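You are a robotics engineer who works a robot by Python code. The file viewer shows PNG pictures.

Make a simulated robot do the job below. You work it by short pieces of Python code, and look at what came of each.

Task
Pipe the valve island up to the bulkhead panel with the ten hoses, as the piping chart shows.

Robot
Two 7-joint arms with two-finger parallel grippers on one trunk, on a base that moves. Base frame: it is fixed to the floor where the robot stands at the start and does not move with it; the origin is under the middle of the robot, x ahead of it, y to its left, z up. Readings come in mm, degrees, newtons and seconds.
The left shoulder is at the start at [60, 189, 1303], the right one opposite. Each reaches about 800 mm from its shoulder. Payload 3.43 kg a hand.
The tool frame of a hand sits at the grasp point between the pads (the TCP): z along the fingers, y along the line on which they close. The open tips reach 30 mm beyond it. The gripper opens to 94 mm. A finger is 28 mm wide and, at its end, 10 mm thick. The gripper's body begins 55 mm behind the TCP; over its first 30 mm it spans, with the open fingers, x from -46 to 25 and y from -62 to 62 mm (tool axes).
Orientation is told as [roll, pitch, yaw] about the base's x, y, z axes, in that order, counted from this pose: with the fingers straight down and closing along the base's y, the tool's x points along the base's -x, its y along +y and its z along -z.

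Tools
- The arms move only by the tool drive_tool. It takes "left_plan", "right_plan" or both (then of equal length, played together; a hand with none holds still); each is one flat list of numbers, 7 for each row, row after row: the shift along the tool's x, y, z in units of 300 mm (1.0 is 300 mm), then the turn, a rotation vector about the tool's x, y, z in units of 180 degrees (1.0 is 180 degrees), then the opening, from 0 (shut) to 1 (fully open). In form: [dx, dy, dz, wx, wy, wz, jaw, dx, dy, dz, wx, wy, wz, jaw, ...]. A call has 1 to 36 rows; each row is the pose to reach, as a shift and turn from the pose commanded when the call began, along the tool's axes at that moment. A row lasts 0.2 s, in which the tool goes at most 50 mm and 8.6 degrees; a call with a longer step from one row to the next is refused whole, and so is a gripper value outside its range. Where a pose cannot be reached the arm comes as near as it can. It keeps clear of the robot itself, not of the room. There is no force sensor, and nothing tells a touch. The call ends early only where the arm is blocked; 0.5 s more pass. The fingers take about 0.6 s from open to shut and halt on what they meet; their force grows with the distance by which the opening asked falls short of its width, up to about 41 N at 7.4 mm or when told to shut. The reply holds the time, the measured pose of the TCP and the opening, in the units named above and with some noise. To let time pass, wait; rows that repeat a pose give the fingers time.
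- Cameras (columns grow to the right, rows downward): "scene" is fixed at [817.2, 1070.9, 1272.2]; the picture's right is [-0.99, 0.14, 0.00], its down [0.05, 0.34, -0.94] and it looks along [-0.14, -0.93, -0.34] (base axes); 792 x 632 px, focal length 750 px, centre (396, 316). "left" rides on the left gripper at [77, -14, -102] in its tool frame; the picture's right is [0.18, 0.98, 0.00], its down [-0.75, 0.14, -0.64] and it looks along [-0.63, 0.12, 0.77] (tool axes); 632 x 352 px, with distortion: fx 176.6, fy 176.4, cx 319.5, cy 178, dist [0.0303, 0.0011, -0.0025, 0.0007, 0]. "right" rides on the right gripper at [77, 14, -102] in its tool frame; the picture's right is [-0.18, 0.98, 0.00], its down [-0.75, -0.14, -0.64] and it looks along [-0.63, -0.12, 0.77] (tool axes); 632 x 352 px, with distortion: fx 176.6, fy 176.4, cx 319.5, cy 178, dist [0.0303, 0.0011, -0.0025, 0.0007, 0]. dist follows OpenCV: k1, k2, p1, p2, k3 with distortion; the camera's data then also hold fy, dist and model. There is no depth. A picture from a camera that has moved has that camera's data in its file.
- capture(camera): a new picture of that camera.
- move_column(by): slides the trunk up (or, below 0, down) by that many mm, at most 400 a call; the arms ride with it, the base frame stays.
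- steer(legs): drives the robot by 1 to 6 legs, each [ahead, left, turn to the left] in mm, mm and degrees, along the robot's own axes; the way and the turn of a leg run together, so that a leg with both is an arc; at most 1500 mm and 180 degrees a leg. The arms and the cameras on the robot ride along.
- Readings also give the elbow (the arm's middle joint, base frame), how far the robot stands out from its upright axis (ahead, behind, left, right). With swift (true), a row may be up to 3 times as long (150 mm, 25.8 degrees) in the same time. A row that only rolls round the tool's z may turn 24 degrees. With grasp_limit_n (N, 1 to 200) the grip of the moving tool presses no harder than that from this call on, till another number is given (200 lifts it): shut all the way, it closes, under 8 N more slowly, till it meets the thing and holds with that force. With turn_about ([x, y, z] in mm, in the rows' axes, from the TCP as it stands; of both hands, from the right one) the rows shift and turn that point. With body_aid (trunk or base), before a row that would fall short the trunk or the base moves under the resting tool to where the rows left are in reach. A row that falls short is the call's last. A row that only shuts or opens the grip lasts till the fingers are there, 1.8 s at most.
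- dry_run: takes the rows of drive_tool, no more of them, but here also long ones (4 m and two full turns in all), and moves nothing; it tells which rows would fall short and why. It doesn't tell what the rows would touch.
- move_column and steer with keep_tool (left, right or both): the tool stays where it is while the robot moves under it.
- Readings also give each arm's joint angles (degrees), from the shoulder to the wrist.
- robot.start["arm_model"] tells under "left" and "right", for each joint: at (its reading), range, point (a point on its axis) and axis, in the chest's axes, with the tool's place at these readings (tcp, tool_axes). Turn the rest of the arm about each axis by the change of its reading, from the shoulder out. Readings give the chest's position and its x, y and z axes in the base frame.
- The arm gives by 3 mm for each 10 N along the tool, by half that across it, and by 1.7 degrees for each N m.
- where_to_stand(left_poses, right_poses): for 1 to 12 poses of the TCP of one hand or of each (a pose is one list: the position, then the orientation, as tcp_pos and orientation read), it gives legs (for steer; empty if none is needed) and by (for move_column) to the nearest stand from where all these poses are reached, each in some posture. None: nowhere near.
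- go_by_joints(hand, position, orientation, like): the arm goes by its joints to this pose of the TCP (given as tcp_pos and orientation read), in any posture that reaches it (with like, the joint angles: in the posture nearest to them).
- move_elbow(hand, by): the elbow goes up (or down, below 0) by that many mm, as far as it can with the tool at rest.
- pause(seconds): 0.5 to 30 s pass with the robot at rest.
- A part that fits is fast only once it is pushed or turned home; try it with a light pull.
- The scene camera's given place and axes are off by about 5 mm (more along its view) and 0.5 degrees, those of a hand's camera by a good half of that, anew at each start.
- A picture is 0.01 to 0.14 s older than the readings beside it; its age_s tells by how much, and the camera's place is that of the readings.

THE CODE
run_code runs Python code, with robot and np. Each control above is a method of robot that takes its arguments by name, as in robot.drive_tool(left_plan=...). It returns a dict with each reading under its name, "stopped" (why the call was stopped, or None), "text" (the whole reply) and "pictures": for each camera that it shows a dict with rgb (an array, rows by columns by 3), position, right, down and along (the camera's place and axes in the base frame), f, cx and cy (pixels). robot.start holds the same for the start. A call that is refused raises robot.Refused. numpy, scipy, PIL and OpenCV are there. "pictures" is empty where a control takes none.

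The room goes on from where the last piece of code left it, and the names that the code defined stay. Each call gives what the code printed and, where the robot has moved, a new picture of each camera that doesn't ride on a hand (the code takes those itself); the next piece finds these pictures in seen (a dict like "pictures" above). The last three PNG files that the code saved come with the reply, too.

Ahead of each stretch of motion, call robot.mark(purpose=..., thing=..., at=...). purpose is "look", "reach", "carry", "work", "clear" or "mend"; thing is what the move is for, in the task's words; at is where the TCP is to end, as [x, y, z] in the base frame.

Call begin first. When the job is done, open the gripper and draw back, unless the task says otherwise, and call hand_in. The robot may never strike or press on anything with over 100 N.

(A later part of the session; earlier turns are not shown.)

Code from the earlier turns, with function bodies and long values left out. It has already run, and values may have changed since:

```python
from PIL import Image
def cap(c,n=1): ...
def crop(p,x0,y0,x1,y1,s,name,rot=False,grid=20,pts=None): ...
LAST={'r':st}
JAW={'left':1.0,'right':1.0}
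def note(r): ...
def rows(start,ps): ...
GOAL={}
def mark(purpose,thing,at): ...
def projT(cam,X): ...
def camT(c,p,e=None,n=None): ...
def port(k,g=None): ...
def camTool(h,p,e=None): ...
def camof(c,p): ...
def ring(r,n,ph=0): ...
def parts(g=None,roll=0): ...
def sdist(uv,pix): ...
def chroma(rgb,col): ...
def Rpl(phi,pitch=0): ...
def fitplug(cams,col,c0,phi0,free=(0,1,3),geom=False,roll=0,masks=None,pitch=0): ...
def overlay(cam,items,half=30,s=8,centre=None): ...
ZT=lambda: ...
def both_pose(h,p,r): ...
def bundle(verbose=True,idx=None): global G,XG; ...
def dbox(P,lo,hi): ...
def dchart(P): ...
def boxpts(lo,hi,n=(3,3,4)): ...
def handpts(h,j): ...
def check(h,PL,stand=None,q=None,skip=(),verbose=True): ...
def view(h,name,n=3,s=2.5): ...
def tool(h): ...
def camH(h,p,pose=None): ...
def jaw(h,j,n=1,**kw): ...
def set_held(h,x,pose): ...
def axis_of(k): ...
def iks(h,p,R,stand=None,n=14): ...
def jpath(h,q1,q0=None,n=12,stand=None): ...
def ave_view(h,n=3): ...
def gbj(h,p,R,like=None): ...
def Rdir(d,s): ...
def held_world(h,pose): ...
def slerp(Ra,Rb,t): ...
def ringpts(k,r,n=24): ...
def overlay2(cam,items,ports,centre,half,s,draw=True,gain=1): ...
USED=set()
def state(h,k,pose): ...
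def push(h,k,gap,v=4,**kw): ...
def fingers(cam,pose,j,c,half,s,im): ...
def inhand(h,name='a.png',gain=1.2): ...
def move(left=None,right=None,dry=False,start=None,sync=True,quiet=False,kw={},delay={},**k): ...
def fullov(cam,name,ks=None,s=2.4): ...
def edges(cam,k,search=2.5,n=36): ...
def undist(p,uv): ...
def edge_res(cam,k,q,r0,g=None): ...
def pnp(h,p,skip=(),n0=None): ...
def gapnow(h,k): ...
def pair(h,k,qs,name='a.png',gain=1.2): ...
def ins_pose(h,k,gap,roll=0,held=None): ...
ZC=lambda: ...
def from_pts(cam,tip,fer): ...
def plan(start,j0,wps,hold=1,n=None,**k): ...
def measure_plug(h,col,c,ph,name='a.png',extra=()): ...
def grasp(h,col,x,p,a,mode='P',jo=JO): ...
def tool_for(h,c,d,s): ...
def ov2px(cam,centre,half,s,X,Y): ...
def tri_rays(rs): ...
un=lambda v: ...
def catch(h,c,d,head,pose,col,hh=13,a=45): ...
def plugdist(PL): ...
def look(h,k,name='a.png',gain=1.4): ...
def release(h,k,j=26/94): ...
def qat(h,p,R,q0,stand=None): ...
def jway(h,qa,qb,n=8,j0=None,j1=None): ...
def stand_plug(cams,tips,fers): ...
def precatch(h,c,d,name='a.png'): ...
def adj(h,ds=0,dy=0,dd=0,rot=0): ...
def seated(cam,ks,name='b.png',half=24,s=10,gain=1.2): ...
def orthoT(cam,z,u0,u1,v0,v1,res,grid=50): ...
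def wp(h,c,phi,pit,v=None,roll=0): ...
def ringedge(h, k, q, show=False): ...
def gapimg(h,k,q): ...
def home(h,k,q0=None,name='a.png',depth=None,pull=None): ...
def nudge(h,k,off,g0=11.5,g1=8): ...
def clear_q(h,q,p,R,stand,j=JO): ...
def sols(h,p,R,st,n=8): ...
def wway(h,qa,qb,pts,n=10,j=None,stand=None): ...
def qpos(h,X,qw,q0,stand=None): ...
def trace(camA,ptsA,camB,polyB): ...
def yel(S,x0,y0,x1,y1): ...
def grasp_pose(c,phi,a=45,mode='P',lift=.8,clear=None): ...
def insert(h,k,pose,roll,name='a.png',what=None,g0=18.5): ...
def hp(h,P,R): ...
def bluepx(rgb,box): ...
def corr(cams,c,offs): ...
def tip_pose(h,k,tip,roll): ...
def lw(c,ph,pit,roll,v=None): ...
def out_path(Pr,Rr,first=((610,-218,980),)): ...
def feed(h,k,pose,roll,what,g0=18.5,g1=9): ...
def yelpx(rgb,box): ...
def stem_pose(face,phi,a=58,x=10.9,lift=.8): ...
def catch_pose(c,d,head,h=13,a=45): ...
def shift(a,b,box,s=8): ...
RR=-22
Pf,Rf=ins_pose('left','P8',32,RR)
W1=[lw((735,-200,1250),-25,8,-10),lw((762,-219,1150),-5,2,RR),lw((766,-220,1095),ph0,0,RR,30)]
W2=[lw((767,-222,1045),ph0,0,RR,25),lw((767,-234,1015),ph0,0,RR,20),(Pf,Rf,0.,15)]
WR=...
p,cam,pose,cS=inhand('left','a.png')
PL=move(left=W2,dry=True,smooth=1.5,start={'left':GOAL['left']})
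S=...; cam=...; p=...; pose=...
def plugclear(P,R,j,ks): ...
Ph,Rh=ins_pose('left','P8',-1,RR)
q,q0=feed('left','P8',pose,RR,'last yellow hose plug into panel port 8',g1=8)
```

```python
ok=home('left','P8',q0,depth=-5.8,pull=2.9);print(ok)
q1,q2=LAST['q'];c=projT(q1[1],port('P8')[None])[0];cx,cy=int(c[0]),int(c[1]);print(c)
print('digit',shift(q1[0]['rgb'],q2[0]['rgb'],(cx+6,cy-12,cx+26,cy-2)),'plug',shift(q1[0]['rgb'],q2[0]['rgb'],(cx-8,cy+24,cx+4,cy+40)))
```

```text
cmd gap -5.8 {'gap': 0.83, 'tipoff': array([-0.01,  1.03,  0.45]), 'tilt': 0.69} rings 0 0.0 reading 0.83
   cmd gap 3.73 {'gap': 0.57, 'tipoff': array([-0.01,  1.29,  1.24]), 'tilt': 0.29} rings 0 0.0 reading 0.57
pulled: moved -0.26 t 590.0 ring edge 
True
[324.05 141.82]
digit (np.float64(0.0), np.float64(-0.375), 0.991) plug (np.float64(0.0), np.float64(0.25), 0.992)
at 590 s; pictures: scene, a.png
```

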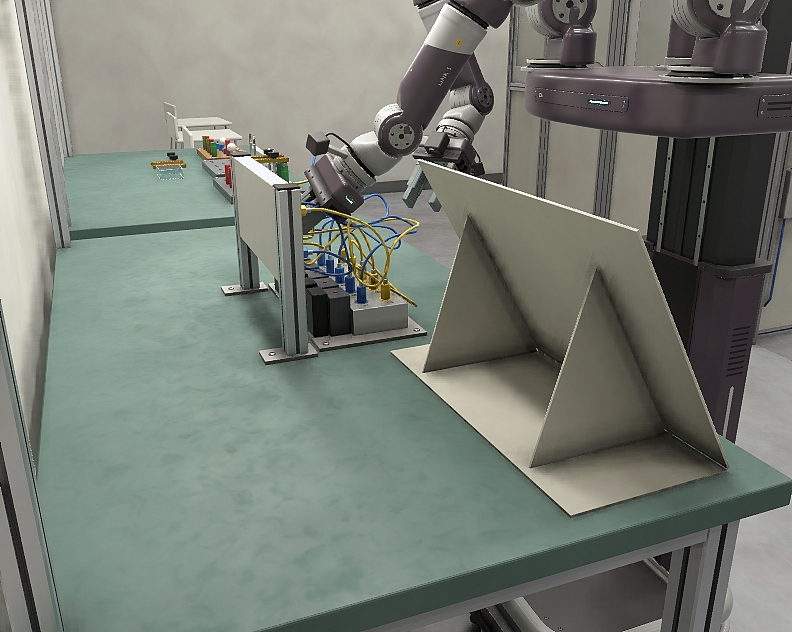

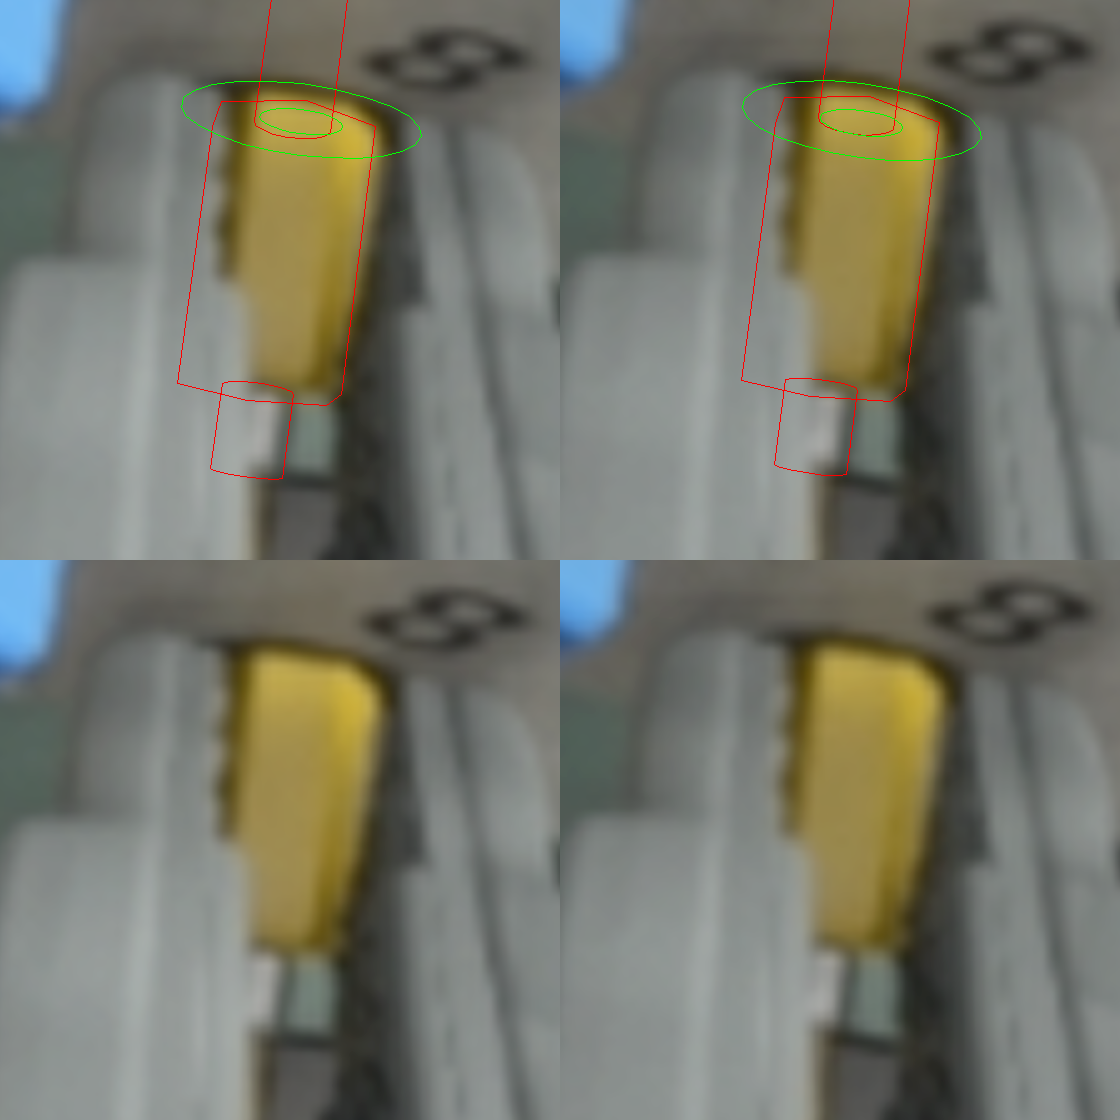

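```python
mark('work','last yellow hose plug into panel port 8',ins_pose('left','P8',0,RR)[0])
r=push('left','P8',-6.2,quiet=True,hold=2);q3=gapnow('left','P8')
print('digit',shift(q1[0]['rgb'],q3[0]['rgb'],(cx+6,cy-12,cx+26,cy-2)),'plug',shift(q1[0]['rgb'],q3[0]['rgb'],(cx-8,cy+24,cx+4,cy+40)))
P,R=GOAL['left'];ax=axis_of('P8');P2=P-ax*6.2;JR=22/94
o=rows((P,R),[(P2,R,0.),(P2,R,JR),(P2,R,JR)]);mark('clear','last yellow hose plug in panel port 8',P2-R[:,2]*45)
r=robot.drive_tool(left_plan=o);JAW['left']=JR;GOAL['left']=(P2,R);note(r);USED.add('P8');print(r['left_width'],r['stopped'])
P3_=P2-R[:,2]*42-ax*6
print([plugclear(P2+(P3_-P2)*f,R,JR,['P2','P3']) for f in(0,.5,1)])
r=move(left=[(P3_,R,JR,20)],start={'left':(P2,R)},smooth=1.5)
p=ave_view('left',4);cam=camT('left',p);crop(p,200,70,450,240,5.5,'b.png');seated(cam,['P8','P9','P10','P3','P2'],'a.png',half=22,s=6)
S=cap('scene',3);crop(S,280,130,450,320,5.5,'c.png',grid=10)
```

```text
cmd gap -6.2 {'gap': 0.44, 'tipoff': array([-0.01,  1.08,  0.84]), 'tilt': 0.71} rings 0 0.0 reading 0.44
digit (np.float64(-0.125), np.float64(0.125), 0.996) plug (np.float64(0.0), np.float64(0.0), 0.998)
22.2 None
[{'fingP2': 21, 'fingP3': 7, 'bodyP2': 21, 'bodyP3': 31}, {'fingP2': 23, 'fingP3': 9, 'bodyP2': 42, 'bodyP3': 54}, {'fingP2': 26, 'fingP3': 11, 'bodyP2': 65, 'bodyP3': 77}]
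left t 593.5 rows 5 err [ 3.04  1.6  -0.34] ang 0.23 w 22.5 q [ -26   32   69   50   13  -20 -158]
at 593 s; pictures: scene, b.png, a.png, c.png
```

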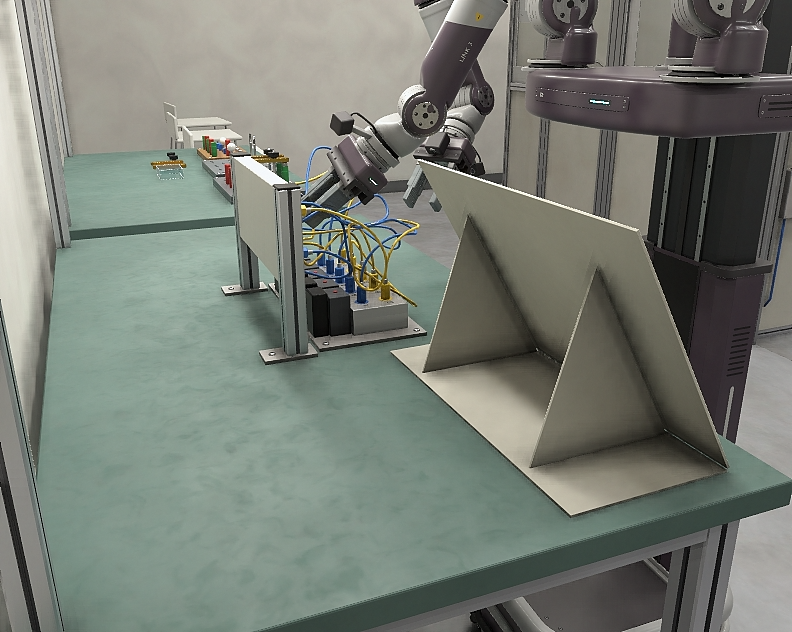

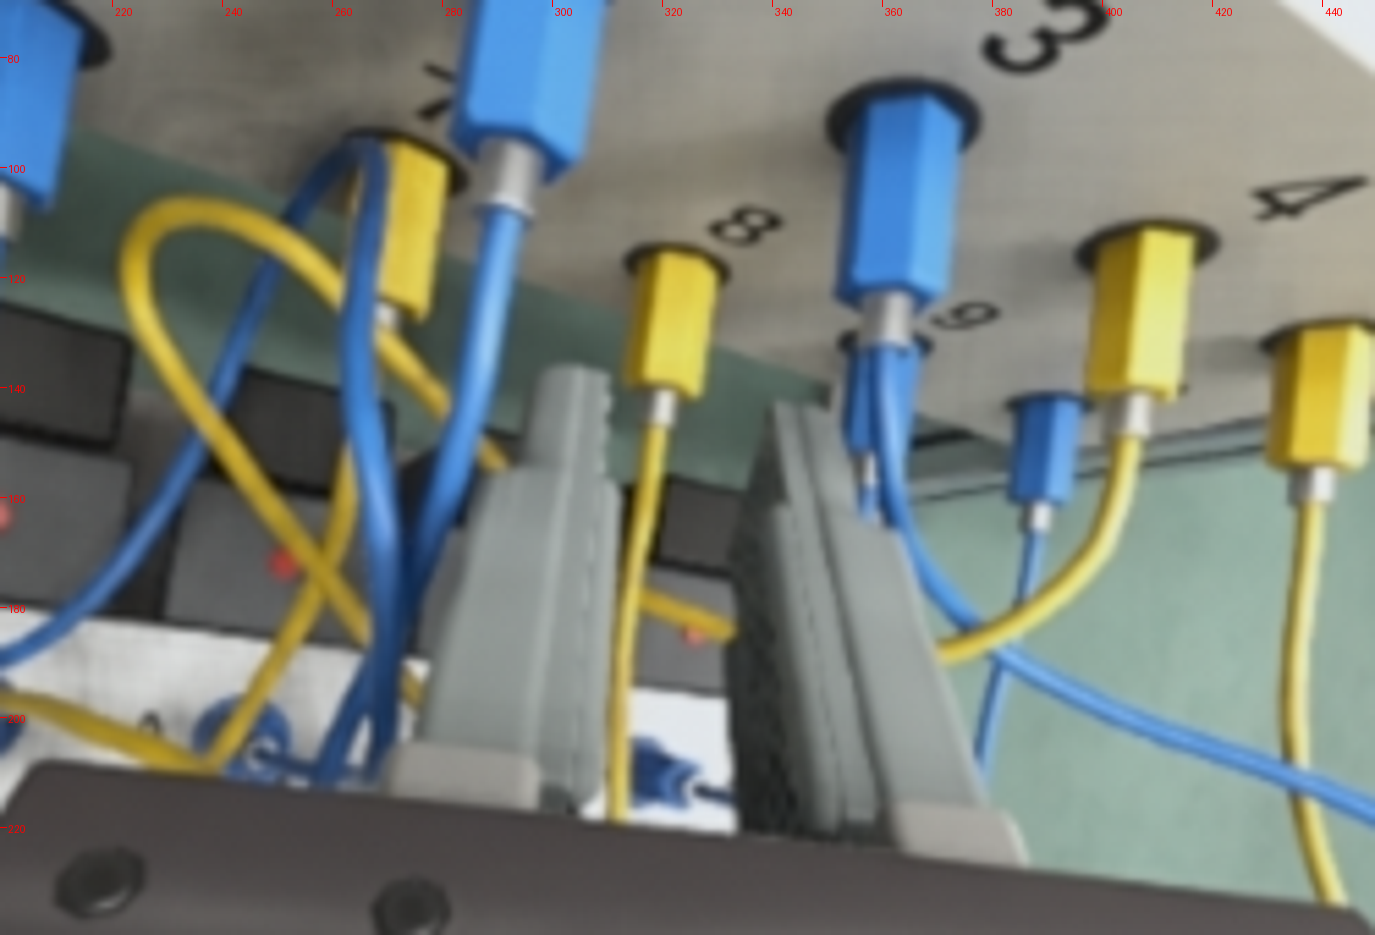

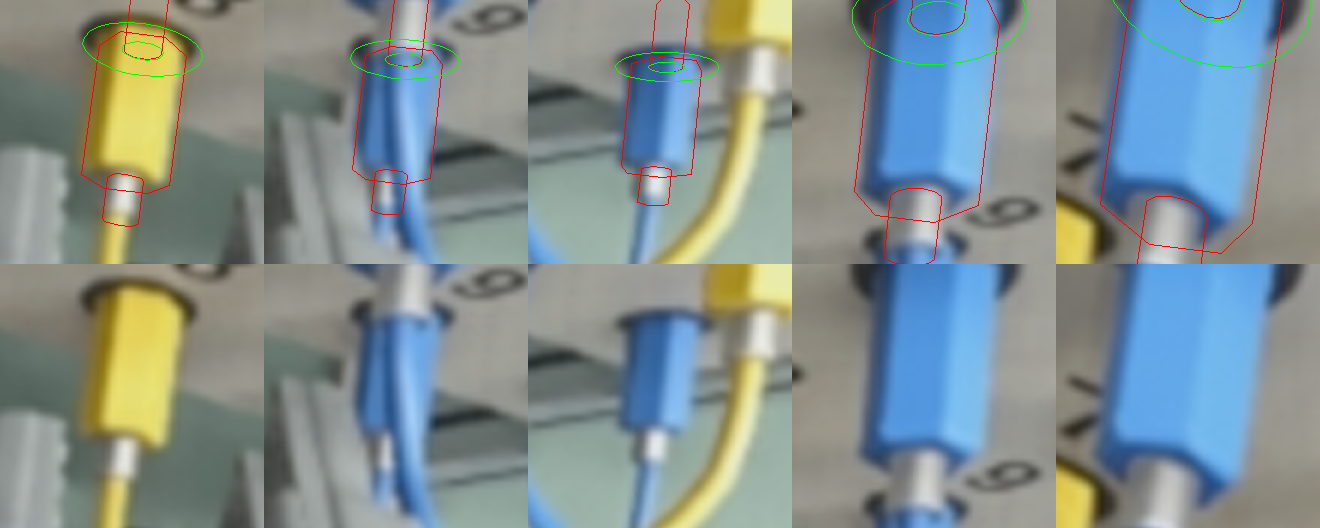

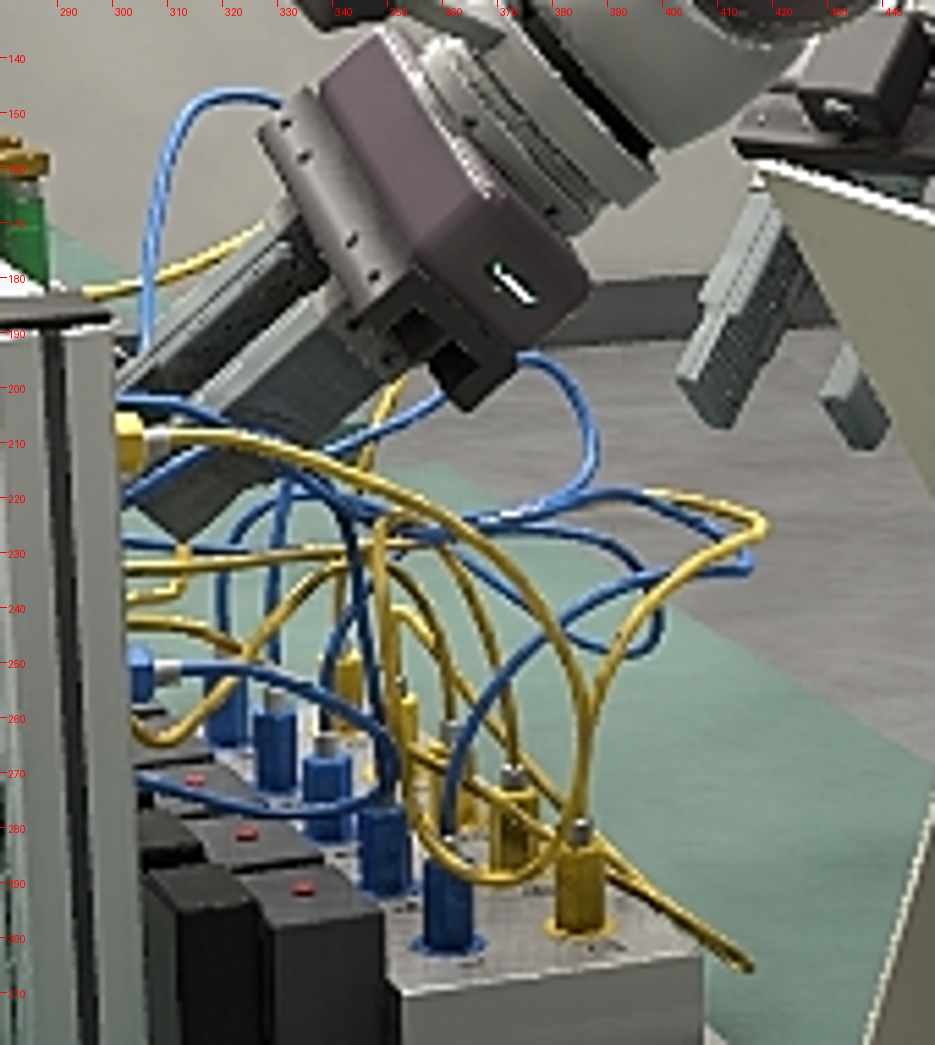

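```python
Image.fromarray(p['rgb']).resize((1264,704),Image.BICUBIC).save('a.png')
pR=ave_view('right',3);cR=camT('right',pR);Image.fromarray(pR['rgb']).resize((1264,704),Image.BICUBIC).rotate(180).save('b.png')
cS=camT('scene',S)
poly=[(306,195),(306.5,175),(309,158),(314,149),(322,146.5),(330,148)]
pts=[(385,191),(410,202),(435,211),(460,222),(480,235)]
print(trace(cam,pts,cS,poly));print(tool('left')[0])
```

```text
[[ 745.04 -292.71 1038.81    0.9 ]
 [ 738.69 -319.22 1045.02    0.06]
 [ 733.67 -334.4  1058.56    0.25]
 [ 731.08 -229.18 1121.2     0.07]
 [ 717.71 -380.39 1073.03    0.09]]
[ 746.67 -228.24 1038.11]
at 593 s; pictures: a.png, b.png
```

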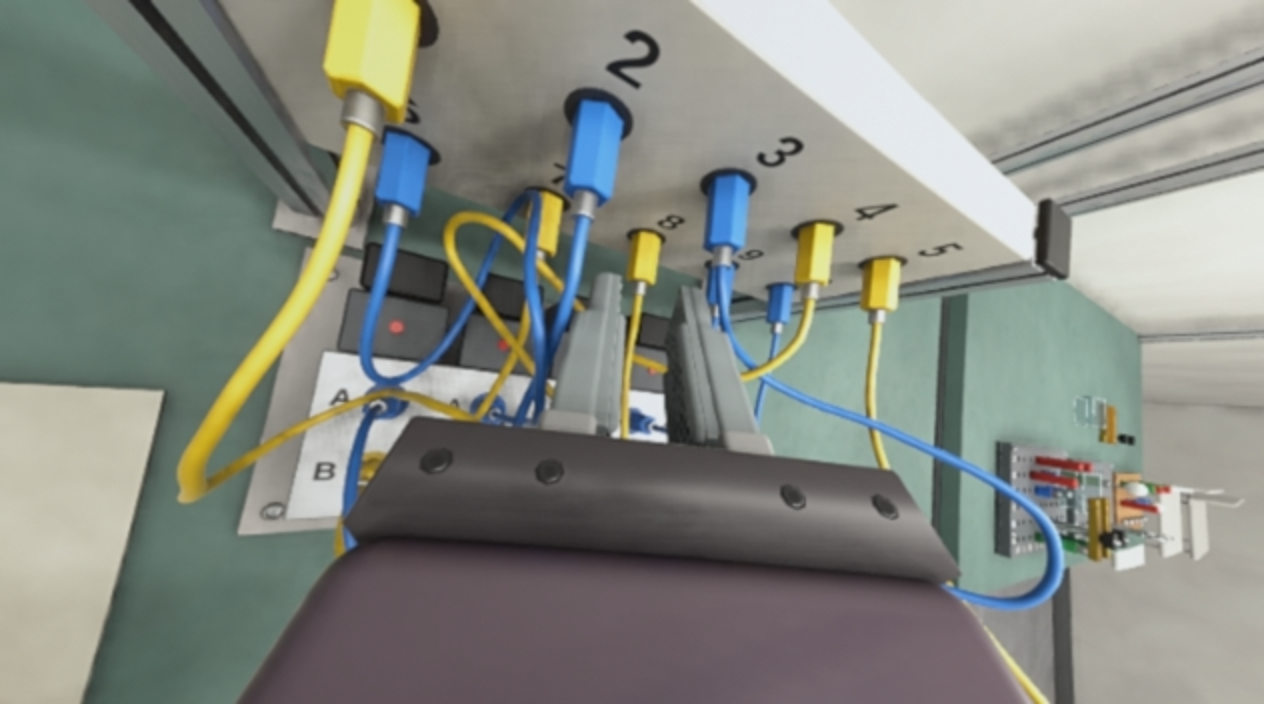

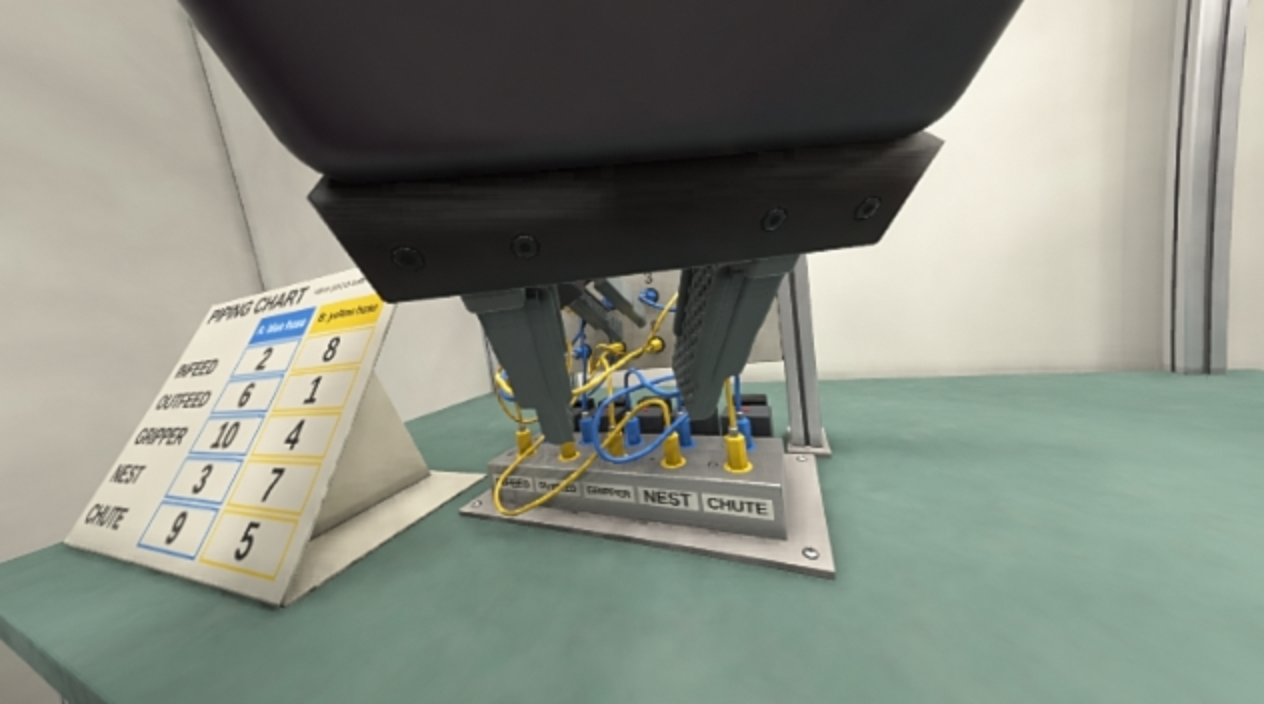

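```python
P,R=GOAL['left'];z=R[:,2]
W=[(P-z*75,R,JR,30),(P-z*100+[5,0,85],R,50/94)]
PL=move(left=W,dry=True,start={'left':(P,R)});check('left',PL['left']);print(W[-1][0])
if PL['ok']:
    mark('clear','piped valve island and panel',W[-1][0])
    r=move(left=W,start={'left':(P,R)},hold=2)
    p=ave_view('left',5);cam=camT('left',p);pR=ave_view('right',5);cR=camT('right',pR);S=cap('scene',6);cS=camT('scene',S)
    crop(p,220,70,440,240,6,'a.png');crop(pR,220,100,420,230,6.5,'b.png',rot=True);crop(S,280,130,450,320,5.5,'c.png',grid=10)
```

```text
8 rows: every row is in reach
left ik worst 0.3 end q [ -27   -8   71   82   23  -15 -168] near: []
[ 677.71 -203.96 1189.01]
left t 595.7 rows 9 err [ 3.37  3.2  -2.06] ang 0.15 w 49.8 q [ -27   -7   70   81   21  -14 -166]
at 596 s; pictures: scene, a.png, b.png, c.png
```

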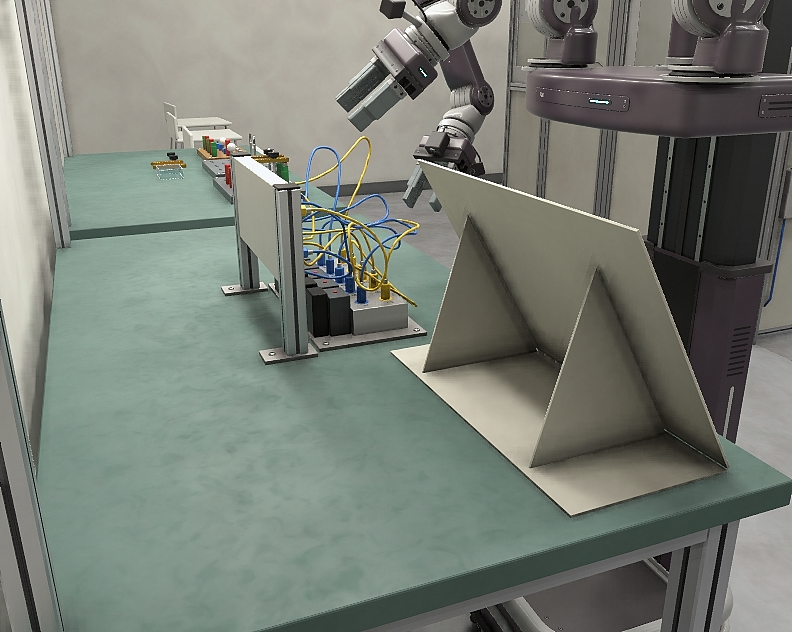

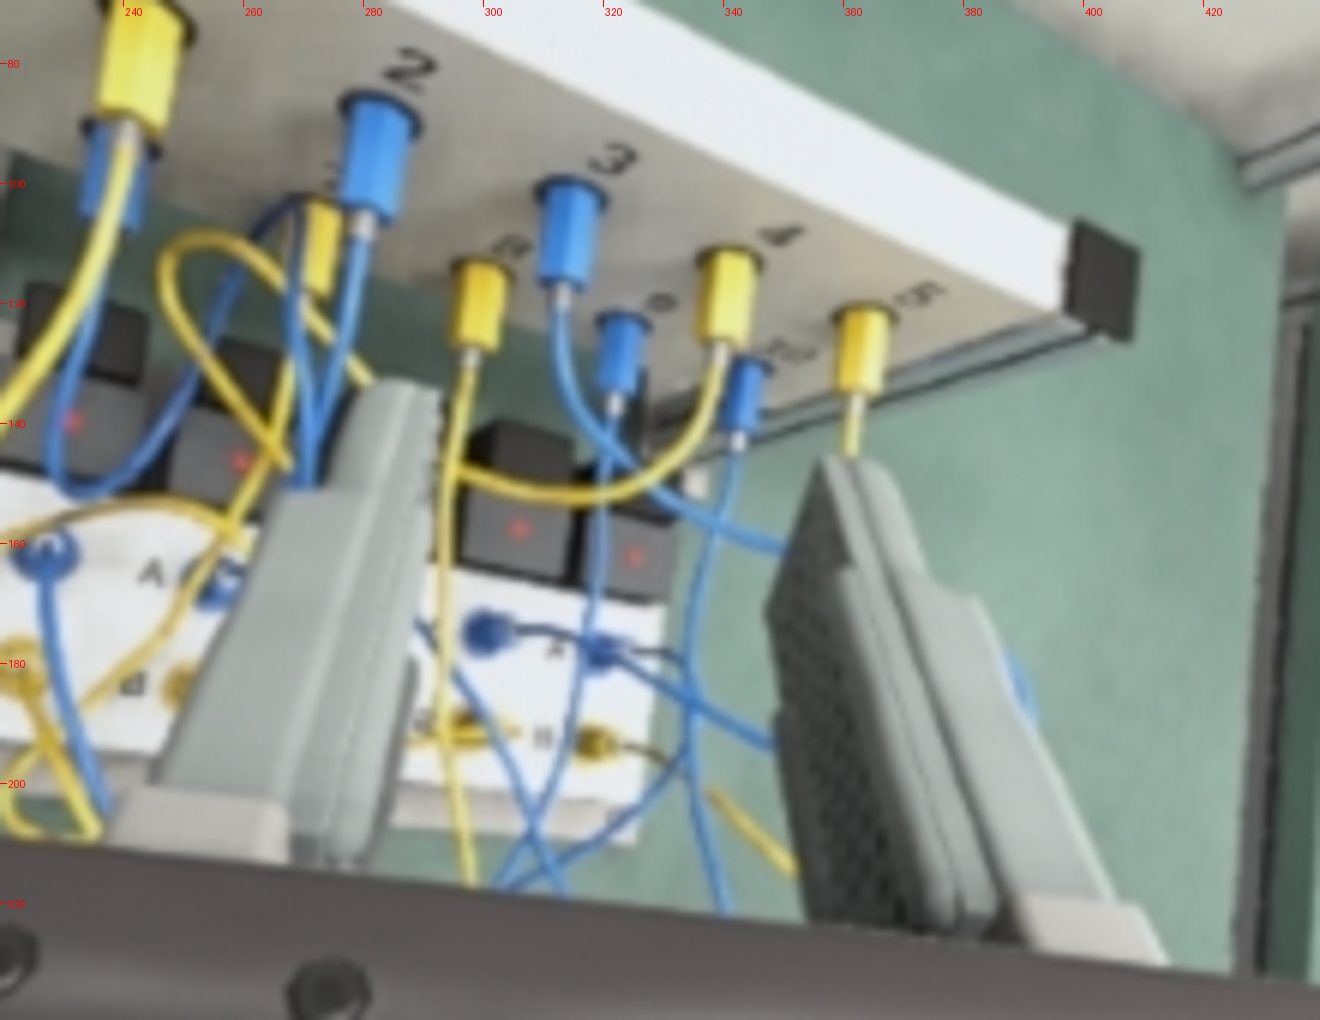

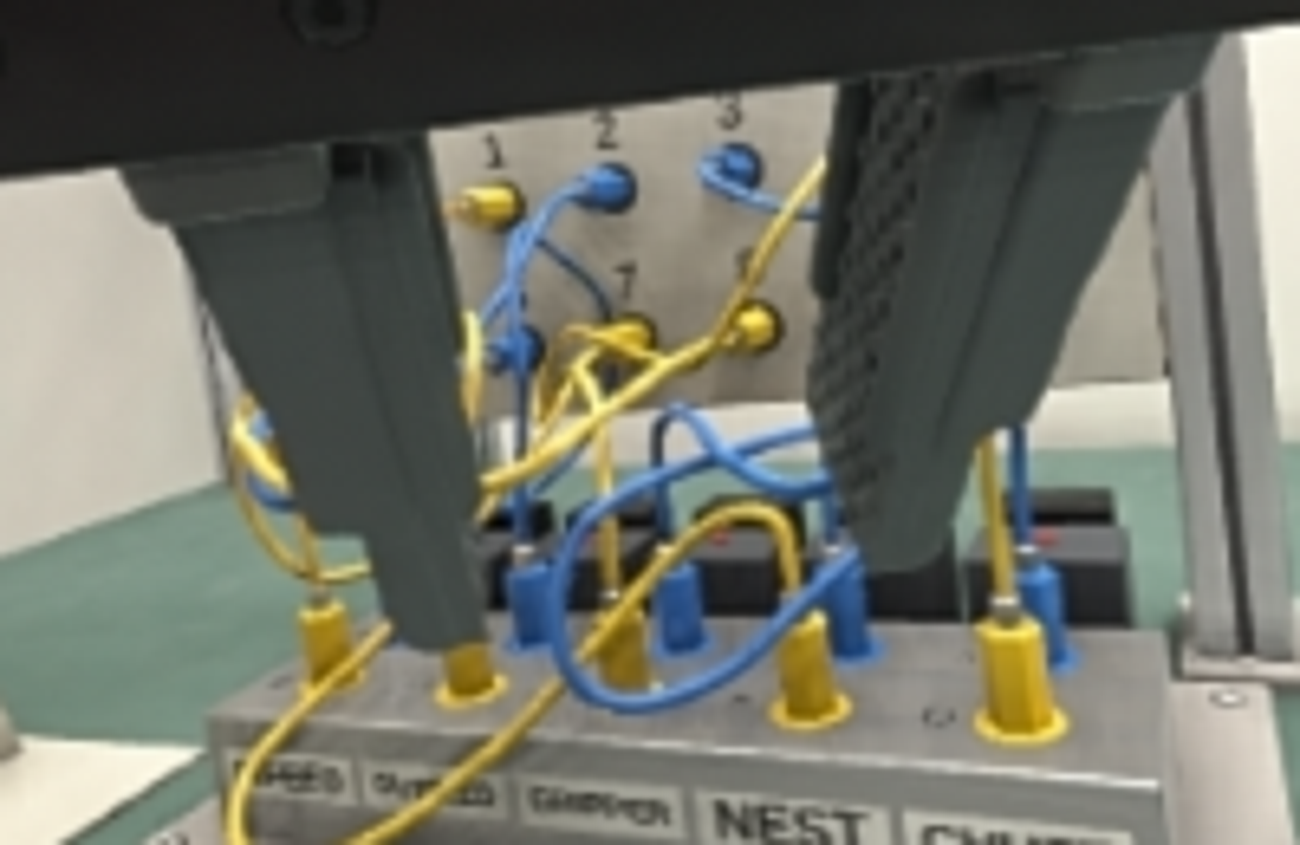

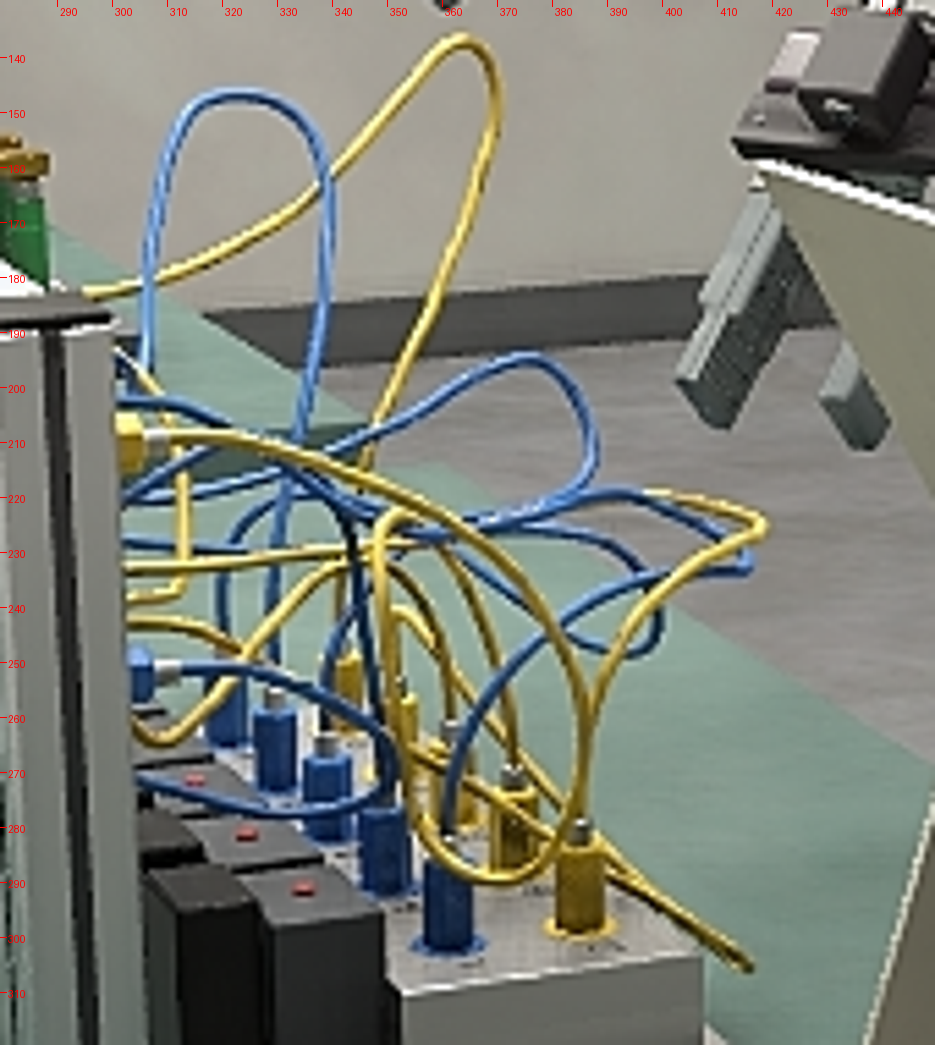

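```python
def strip(cam,ks,half,s):
    seated(cam,ks,'t.png',half=half,s=s);return np.array(Image.open('t.png'))
a=strip(cS,['A1','A2','A3','A4','A5','B1','B2','B3','B4','B5'],13,6)
b=strip(cR,['A1','A2','A3','A4','A5','B1','B2','B3','B4','B5'],13,6)
c=strip(cam,['P%d'%i for i in range(1,11)],19,4)
Image.fromarray(np.vstack([a,b])).save('a.png');Image.fromarray(c).save('b.png')
Image.fromarray(np.vstack([strip(cam,['P%d'%i for i in range(1,6)],19,7)[:266],strip(cam,['P%d'%i for i in range(6,11)],19,7)[:266]])).save('b.png')
import os;os.remove('t.png')
```

```text
at 596 s; pictures: a.png, b.png
```

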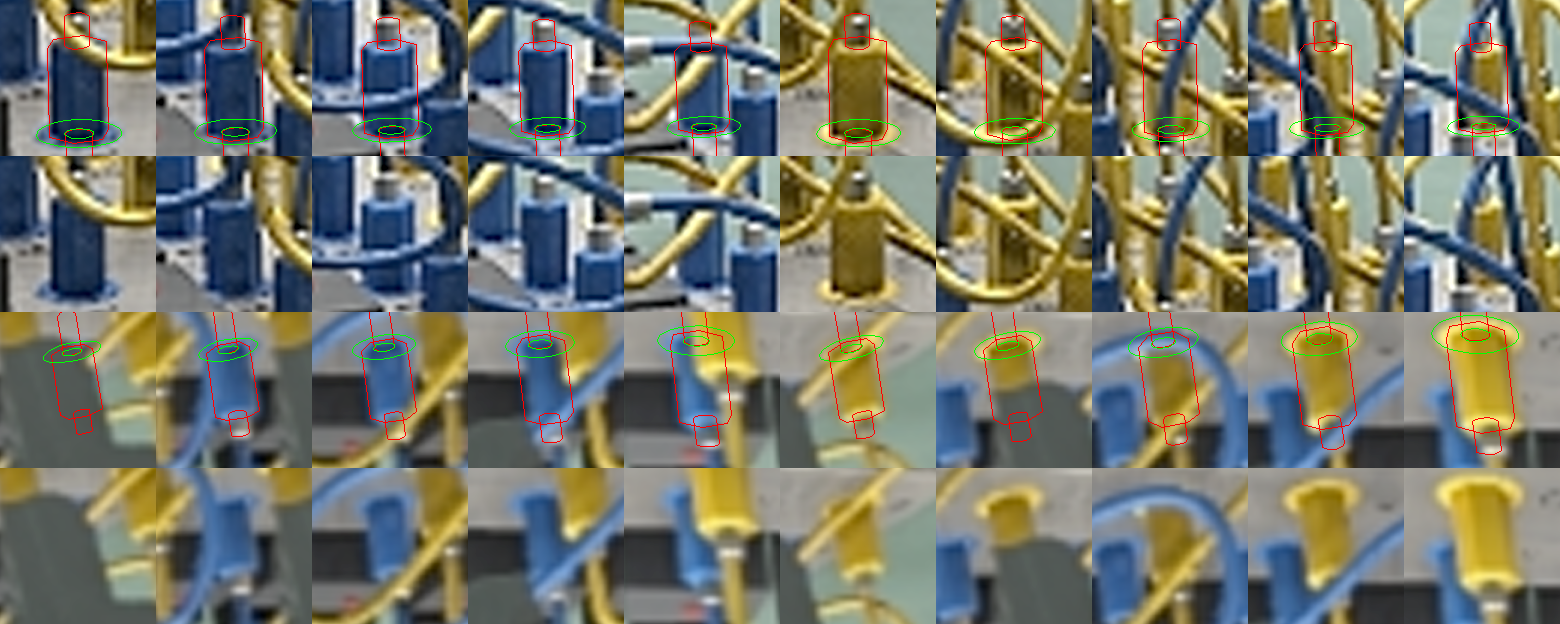

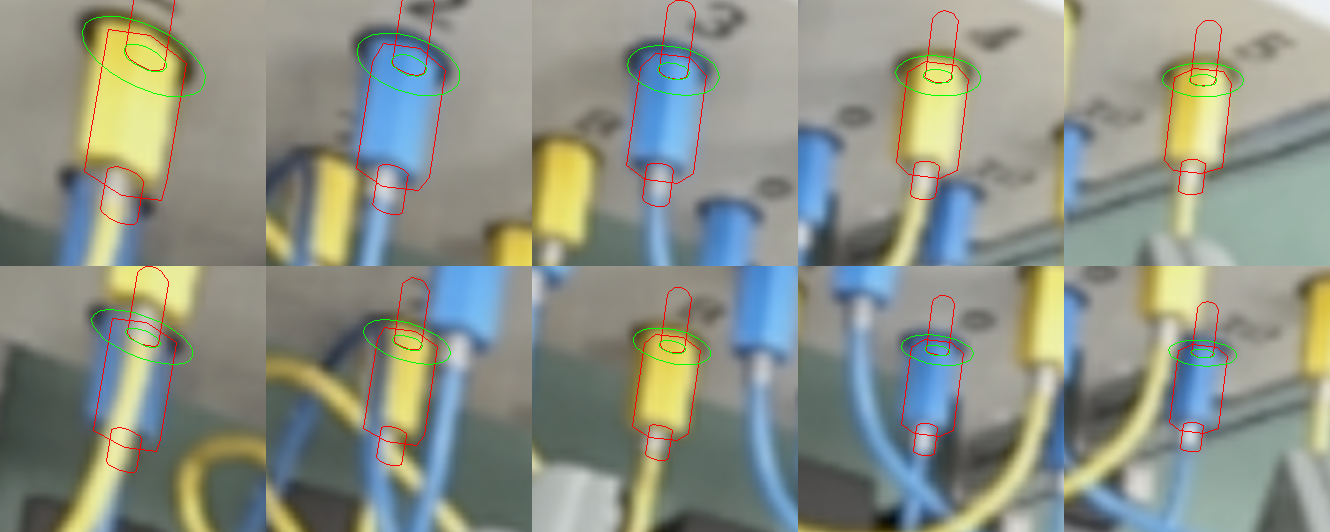

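Request:
hand_in()

```text
Handed in.
```

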